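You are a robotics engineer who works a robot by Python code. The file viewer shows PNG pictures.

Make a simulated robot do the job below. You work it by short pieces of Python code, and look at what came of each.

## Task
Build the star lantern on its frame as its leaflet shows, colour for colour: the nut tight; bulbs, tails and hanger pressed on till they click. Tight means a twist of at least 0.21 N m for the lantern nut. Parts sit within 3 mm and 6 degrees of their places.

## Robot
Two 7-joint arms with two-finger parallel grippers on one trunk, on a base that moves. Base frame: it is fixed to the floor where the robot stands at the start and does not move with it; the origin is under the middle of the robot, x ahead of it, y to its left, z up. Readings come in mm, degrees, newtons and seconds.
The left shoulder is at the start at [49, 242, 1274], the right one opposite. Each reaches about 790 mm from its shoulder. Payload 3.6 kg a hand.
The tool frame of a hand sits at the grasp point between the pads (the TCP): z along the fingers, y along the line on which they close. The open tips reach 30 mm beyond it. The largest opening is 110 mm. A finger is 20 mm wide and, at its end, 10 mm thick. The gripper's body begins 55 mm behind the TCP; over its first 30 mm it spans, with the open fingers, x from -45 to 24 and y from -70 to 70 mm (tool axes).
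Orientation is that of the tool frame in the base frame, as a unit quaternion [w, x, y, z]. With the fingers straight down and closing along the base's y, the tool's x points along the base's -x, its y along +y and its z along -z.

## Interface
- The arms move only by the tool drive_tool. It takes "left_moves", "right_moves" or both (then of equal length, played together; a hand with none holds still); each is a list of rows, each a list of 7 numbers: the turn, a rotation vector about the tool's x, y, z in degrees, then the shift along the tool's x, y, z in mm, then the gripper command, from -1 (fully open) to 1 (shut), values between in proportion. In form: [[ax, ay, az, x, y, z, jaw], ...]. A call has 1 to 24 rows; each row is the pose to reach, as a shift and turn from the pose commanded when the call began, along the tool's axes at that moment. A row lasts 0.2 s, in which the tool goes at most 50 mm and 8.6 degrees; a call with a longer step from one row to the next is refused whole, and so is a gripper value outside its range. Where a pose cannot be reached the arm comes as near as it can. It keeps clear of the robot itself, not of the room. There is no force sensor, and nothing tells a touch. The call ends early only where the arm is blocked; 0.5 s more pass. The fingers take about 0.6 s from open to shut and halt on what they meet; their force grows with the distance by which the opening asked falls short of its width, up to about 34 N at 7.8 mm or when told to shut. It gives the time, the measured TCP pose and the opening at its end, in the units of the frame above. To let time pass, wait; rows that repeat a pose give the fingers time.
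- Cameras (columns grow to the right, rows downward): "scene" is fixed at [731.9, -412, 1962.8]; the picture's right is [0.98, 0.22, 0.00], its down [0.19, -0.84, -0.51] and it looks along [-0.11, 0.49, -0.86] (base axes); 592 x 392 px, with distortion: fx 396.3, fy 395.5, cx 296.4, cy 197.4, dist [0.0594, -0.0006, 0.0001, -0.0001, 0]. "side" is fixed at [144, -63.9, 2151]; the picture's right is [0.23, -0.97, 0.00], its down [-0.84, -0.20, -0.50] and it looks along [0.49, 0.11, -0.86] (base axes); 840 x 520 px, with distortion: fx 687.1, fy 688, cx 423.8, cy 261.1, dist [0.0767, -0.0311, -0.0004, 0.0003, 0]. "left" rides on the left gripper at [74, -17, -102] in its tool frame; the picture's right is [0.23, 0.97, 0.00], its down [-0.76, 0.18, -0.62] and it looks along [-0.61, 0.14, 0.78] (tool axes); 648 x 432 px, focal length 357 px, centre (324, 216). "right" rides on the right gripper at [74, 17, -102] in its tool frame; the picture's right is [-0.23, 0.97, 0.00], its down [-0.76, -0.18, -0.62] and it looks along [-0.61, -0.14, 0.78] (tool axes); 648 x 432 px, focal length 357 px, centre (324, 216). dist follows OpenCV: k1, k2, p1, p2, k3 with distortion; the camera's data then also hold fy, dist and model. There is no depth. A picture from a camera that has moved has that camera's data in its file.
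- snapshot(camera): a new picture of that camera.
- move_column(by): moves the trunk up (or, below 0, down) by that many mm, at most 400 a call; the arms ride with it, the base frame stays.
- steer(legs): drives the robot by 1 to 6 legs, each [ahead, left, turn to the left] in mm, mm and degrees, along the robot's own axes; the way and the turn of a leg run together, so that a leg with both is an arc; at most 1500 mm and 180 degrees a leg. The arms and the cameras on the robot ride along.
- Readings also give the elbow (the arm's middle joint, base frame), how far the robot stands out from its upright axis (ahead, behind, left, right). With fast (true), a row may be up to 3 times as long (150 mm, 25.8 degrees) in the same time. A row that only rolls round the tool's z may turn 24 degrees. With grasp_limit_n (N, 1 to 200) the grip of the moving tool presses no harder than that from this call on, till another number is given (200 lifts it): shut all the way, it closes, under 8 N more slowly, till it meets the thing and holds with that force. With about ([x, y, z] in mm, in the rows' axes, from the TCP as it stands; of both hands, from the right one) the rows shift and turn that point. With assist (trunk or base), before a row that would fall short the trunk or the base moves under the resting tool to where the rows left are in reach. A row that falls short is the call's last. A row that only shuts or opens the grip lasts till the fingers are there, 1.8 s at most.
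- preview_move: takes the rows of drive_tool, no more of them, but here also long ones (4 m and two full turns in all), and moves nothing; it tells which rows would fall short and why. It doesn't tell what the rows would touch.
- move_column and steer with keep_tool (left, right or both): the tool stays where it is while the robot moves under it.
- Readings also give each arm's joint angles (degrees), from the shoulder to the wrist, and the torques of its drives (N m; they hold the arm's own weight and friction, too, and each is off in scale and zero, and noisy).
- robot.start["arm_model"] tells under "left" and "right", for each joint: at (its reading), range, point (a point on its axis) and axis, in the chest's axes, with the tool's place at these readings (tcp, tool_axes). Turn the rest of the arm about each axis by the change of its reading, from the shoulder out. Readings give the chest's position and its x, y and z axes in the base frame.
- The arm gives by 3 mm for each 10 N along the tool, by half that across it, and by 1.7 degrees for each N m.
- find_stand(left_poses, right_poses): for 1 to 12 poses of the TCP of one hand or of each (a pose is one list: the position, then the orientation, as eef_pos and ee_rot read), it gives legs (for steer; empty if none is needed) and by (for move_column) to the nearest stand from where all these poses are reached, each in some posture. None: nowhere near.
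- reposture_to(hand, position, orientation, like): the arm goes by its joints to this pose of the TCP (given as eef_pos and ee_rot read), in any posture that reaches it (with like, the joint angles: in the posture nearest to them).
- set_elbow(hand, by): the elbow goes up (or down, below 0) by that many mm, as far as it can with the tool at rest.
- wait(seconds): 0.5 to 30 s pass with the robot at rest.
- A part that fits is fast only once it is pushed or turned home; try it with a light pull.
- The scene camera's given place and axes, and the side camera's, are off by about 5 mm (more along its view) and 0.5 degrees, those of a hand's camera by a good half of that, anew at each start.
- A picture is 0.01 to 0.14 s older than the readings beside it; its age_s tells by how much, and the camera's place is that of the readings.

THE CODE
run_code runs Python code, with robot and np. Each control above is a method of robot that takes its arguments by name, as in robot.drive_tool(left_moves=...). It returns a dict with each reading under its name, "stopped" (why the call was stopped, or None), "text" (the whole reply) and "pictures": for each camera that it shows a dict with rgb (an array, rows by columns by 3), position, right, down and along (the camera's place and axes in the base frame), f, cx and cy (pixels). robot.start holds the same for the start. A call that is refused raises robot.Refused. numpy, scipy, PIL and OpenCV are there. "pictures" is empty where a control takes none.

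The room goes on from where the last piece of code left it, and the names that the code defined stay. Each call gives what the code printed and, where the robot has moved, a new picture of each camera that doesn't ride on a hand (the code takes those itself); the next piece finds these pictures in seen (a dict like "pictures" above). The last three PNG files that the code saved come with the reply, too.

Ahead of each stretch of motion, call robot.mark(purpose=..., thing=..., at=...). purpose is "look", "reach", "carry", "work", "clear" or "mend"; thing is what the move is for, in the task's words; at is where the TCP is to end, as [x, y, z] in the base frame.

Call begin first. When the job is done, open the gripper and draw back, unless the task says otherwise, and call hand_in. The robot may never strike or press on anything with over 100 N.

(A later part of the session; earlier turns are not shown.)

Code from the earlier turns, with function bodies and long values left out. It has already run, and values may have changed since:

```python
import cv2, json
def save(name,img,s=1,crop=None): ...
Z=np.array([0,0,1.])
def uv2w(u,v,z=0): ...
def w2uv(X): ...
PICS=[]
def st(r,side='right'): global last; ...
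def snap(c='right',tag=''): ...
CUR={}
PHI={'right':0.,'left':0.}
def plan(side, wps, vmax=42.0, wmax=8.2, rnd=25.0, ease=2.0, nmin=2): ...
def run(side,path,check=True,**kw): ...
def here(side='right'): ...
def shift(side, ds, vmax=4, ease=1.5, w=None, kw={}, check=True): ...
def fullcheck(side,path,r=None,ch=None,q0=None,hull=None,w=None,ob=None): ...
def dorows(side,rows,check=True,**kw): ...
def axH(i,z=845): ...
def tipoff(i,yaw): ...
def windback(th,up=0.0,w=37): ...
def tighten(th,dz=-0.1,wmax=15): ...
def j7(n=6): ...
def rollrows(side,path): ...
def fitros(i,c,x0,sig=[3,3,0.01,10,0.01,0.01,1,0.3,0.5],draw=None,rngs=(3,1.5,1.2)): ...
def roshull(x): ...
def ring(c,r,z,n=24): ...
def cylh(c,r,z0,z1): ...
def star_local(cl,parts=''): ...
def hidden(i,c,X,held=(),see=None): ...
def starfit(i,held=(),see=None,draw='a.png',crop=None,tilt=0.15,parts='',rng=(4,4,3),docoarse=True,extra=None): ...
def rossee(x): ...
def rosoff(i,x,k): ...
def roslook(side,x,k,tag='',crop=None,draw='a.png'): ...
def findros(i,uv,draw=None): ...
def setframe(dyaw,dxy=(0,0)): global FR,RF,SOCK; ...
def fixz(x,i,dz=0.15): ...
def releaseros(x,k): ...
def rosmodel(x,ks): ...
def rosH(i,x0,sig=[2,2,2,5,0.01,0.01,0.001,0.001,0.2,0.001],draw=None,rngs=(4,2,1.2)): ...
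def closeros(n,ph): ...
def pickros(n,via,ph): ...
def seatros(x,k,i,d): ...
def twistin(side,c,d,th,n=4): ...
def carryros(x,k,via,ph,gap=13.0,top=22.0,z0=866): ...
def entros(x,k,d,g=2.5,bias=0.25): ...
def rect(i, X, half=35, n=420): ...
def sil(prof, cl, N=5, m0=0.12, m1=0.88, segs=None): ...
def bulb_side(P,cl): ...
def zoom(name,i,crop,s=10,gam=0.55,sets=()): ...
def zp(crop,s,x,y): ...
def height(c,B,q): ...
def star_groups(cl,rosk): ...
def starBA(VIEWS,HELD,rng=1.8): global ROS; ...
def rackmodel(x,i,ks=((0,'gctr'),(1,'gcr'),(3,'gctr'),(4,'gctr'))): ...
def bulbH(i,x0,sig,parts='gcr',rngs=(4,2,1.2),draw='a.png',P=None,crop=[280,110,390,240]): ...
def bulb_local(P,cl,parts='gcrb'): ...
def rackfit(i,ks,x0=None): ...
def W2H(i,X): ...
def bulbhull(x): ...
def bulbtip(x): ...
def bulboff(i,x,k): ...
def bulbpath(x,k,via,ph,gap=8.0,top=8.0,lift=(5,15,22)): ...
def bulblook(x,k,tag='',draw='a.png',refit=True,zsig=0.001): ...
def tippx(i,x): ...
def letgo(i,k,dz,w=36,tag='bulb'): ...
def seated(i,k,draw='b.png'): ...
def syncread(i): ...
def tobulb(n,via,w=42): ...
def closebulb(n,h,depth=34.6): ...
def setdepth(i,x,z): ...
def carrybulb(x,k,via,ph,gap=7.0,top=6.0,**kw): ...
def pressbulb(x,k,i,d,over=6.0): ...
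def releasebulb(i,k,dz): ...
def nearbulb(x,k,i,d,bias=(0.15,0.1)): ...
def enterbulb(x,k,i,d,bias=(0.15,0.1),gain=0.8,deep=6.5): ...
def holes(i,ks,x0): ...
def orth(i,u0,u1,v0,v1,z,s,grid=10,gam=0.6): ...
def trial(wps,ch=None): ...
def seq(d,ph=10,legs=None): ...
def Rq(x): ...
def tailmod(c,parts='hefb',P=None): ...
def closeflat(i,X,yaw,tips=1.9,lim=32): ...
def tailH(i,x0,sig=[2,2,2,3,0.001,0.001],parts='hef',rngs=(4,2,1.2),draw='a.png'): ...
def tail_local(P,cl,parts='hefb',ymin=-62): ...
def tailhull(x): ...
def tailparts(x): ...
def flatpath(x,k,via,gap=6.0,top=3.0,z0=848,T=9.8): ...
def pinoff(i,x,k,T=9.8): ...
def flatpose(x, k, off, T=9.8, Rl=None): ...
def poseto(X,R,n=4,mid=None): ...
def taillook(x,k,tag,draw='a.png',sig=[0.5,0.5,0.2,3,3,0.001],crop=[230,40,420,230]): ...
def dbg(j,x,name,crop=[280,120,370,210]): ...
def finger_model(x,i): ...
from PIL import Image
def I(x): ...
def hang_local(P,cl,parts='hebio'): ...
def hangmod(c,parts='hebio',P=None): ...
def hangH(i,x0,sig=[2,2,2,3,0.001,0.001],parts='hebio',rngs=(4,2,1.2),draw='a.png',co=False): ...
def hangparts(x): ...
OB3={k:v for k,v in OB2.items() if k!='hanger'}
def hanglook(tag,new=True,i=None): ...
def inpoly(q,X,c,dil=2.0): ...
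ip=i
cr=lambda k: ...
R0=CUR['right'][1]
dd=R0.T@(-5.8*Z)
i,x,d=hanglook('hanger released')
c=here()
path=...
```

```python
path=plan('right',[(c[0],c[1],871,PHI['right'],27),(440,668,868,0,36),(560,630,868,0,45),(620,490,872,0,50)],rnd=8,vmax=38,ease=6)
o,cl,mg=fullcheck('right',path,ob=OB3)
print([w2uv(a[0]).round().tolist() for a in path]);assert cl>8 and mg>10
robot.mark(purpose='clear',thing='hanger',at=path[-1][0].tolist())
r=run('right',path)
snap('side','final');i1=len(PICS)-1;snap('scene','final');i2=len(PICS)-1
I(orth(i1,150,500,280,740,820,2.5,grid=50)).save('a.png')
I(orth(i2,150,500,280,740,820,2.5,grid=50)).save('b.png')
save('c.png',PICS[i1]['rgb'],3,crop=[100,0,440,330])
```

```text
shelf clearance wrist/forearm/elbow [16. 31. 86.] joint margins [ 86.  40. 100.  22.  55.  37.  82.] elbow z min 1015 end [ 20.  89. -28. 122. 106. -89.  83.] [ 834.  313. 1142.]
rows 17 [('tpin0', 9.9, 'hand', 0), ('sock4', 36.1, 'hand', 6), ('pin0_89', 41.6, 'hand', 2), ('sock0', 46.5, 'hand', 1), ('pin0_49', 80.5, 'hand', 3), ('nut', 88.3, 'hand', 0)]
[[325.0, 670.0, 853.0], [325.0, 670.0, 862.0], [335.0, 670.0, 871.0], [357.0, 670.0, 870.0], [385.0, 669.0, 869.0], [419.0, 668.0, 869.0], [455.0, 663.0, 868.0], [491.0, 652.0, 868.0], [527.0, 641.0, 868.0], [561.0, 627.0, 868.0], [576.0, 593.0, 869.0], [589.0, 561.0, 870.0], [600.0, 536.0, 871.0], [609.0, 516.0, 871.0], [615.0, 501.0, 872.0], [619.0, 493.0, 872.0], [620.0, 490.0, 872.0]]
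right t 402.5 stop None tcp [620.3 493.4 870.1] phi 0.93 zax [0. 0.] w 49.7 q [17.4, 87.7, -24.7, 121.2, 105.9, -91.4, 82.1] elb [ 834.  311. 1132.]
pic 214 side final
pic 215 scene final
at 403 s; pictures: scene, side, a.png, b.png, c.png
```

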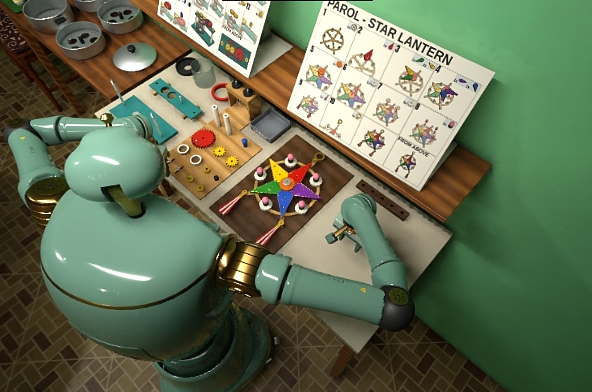

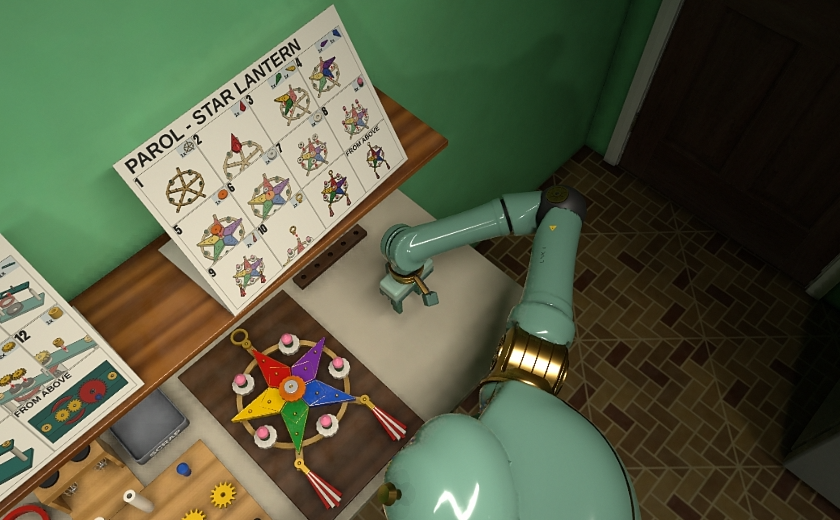

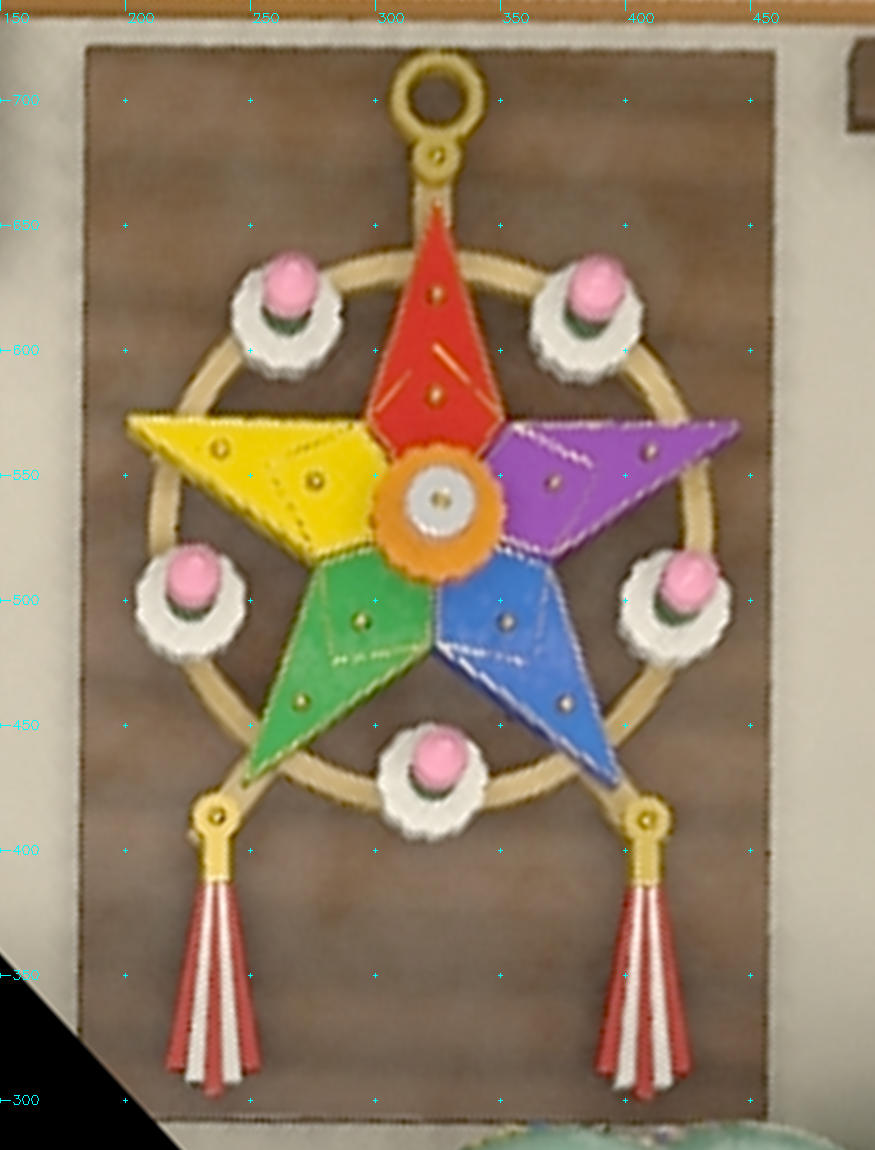

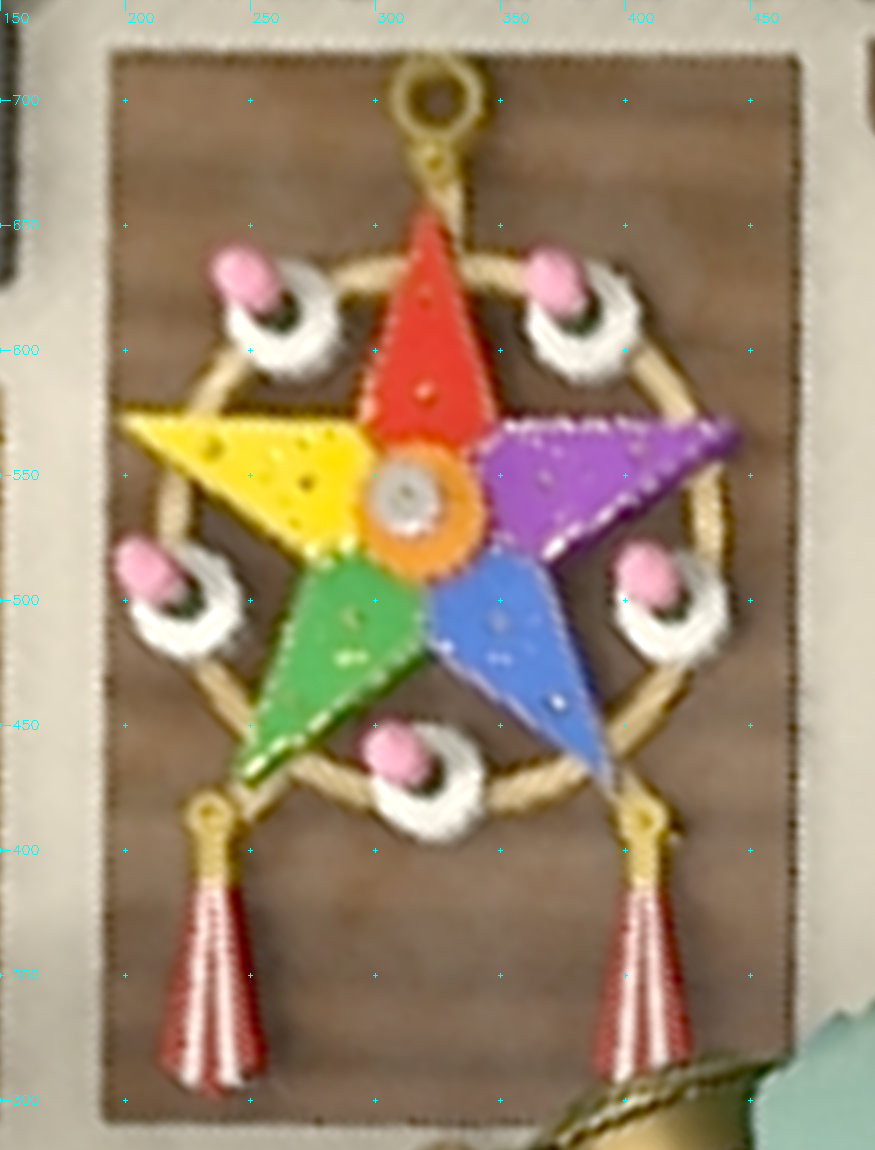

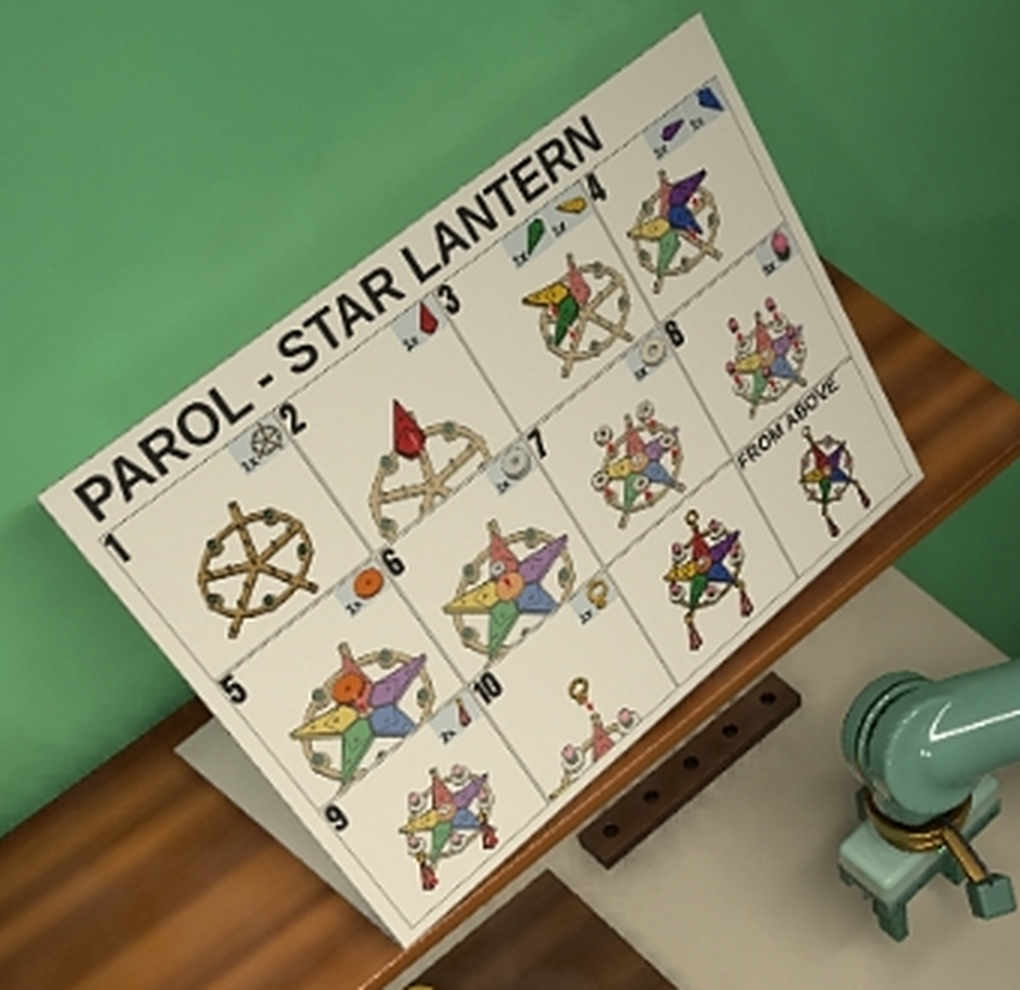

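```python
img=PICS[i1]['rgb']
src_=np.float32([[113,165],[333,4],[408,159],[235,316]]);dst=np.float32([[0,0],[1600,0],[1600,1200],[0,1200]])
Hm=cv2.getPerspectiveTransform(src_,dst);wv=cv2.warpPerspective(img,Hm,(1600,1200),flags=cv2.INTER_CUBIC)
save('a.png',wv[800:1200,0:1600])
s0=robot.start['pictures']
save('b.png',np.vstack([s0['side']['rgb'],PICS[i1]['rgb']]),1.3)
save('c.png',np.vstack([s0['scene']['rgb'],PICS[i2]['rgb']]),1.8)
print(last['left_grip_width'],last['right_grip_width'])
```

```text
51.4 49.7
at 403 s; pictures: a.png, b.png, c.png
```

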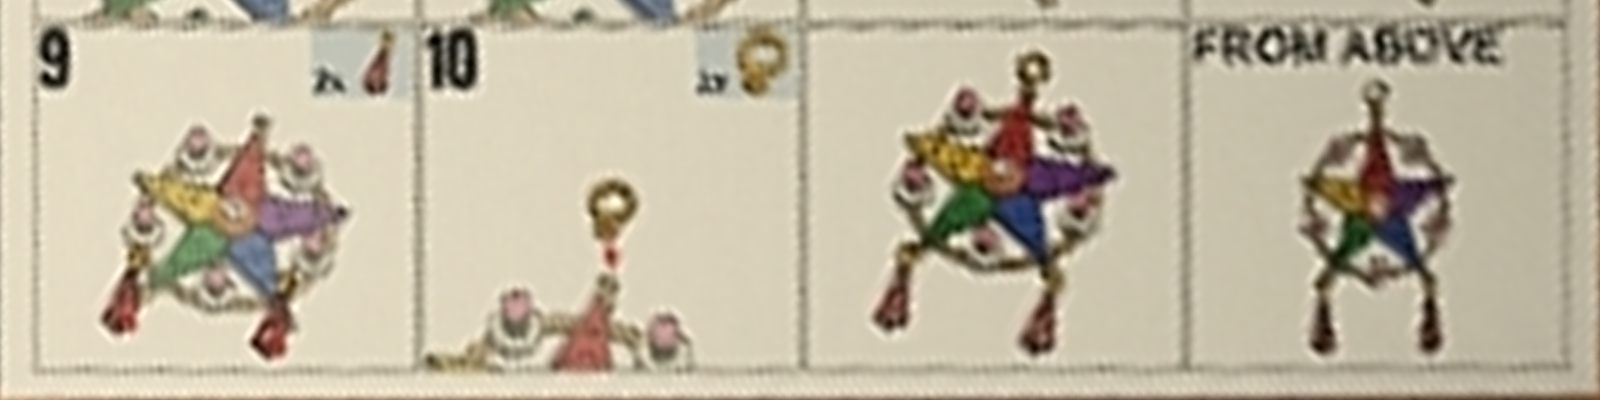

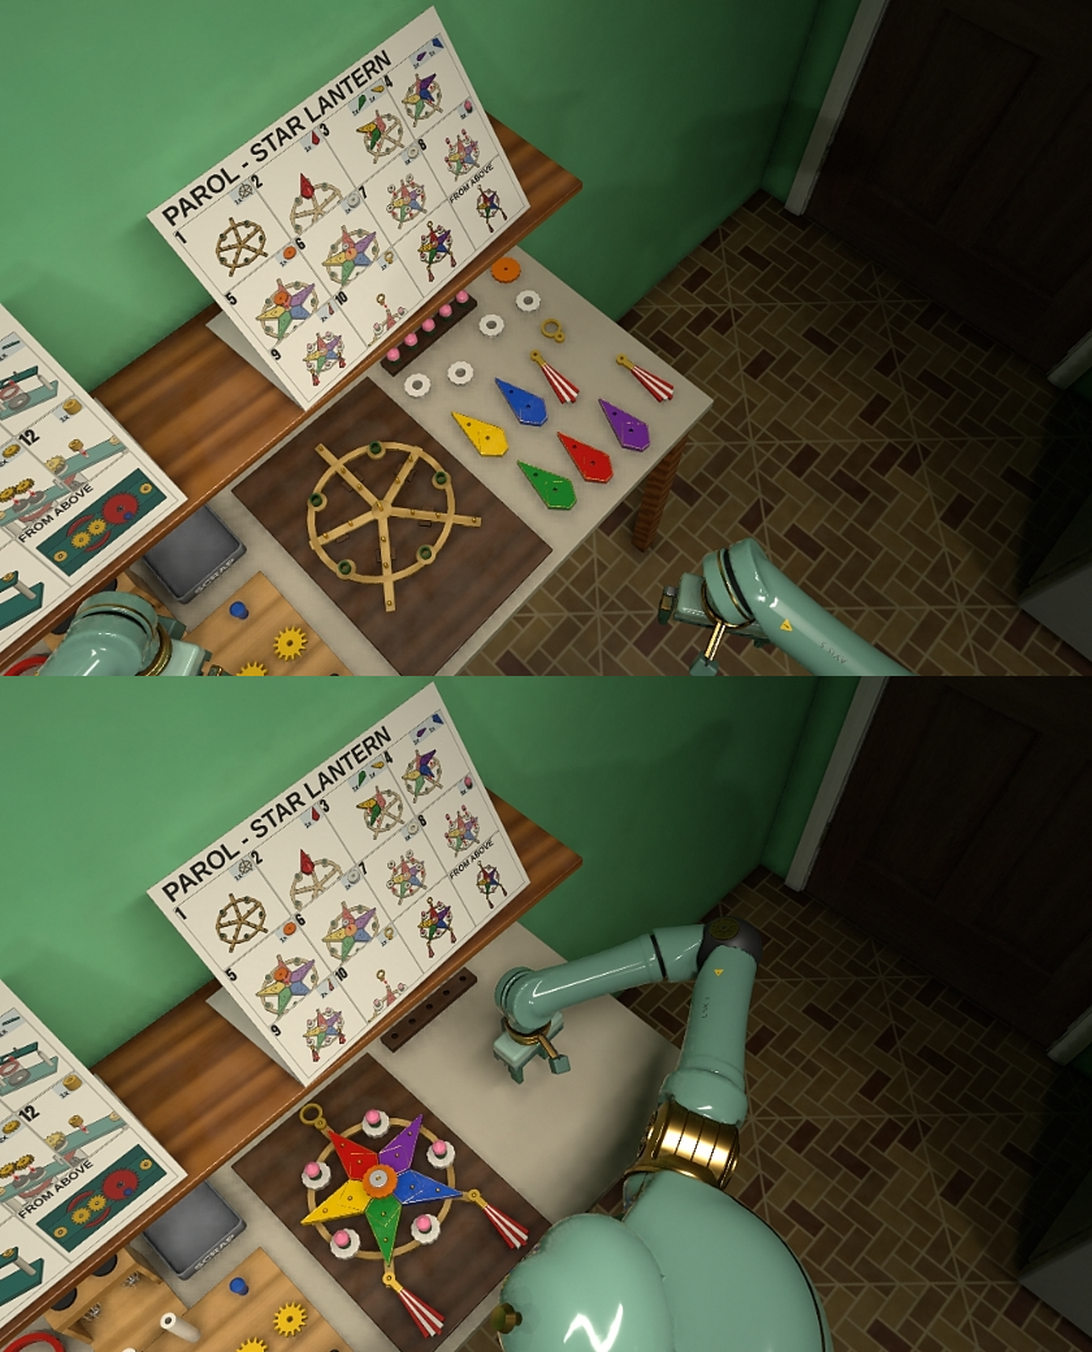

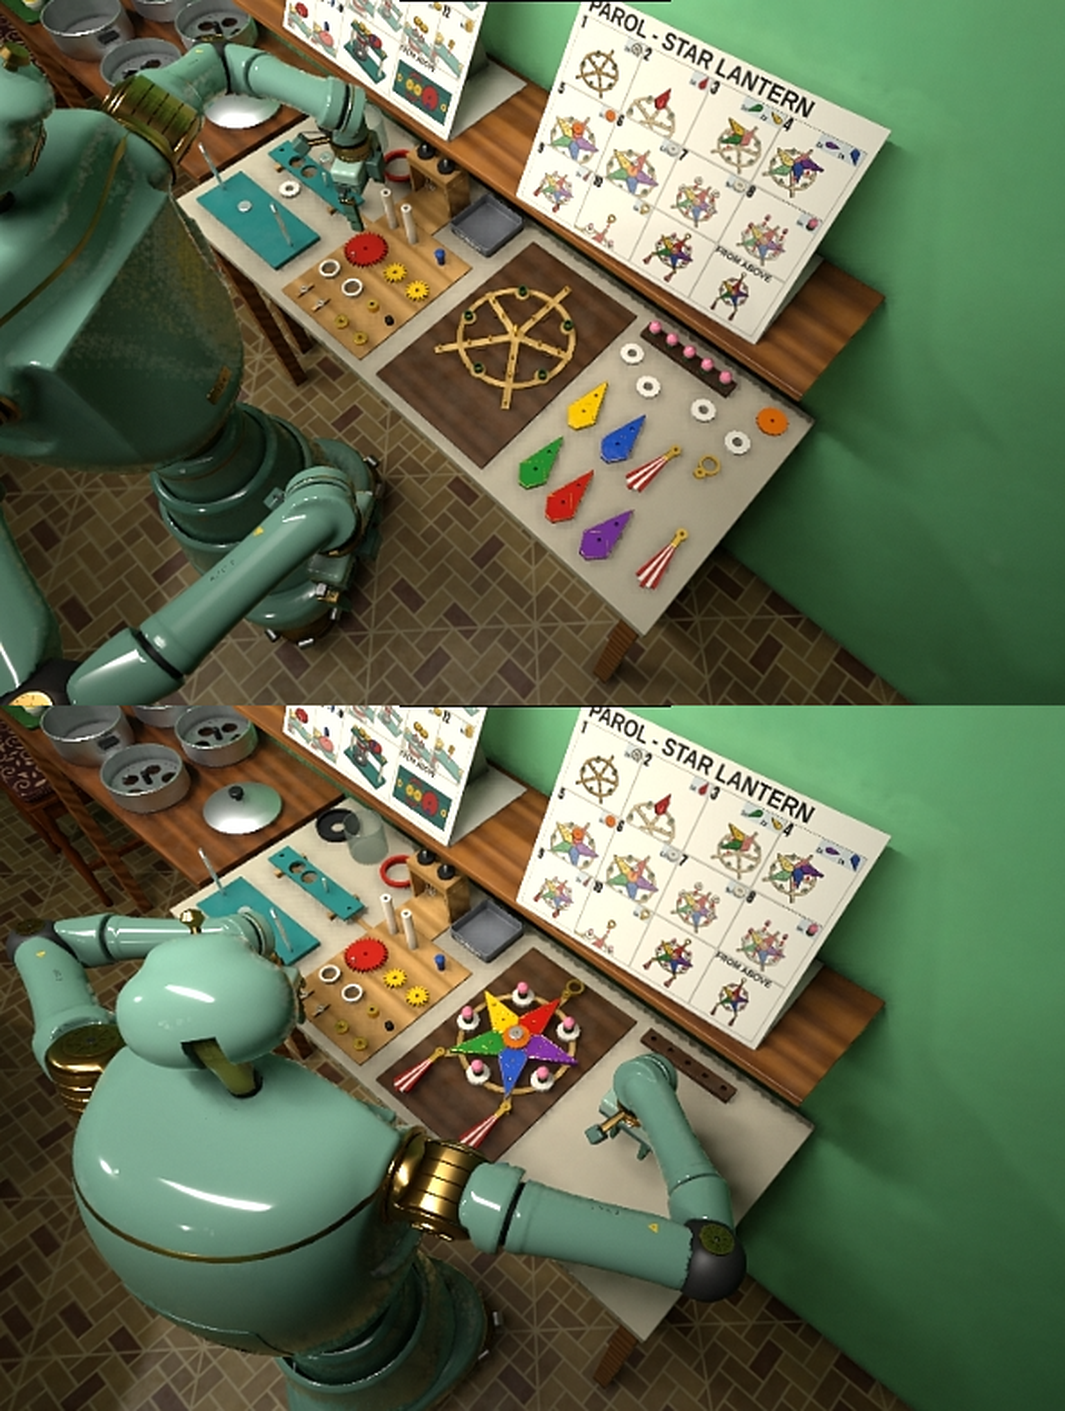

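Request:
hand_in()

```text
Handed in.
```

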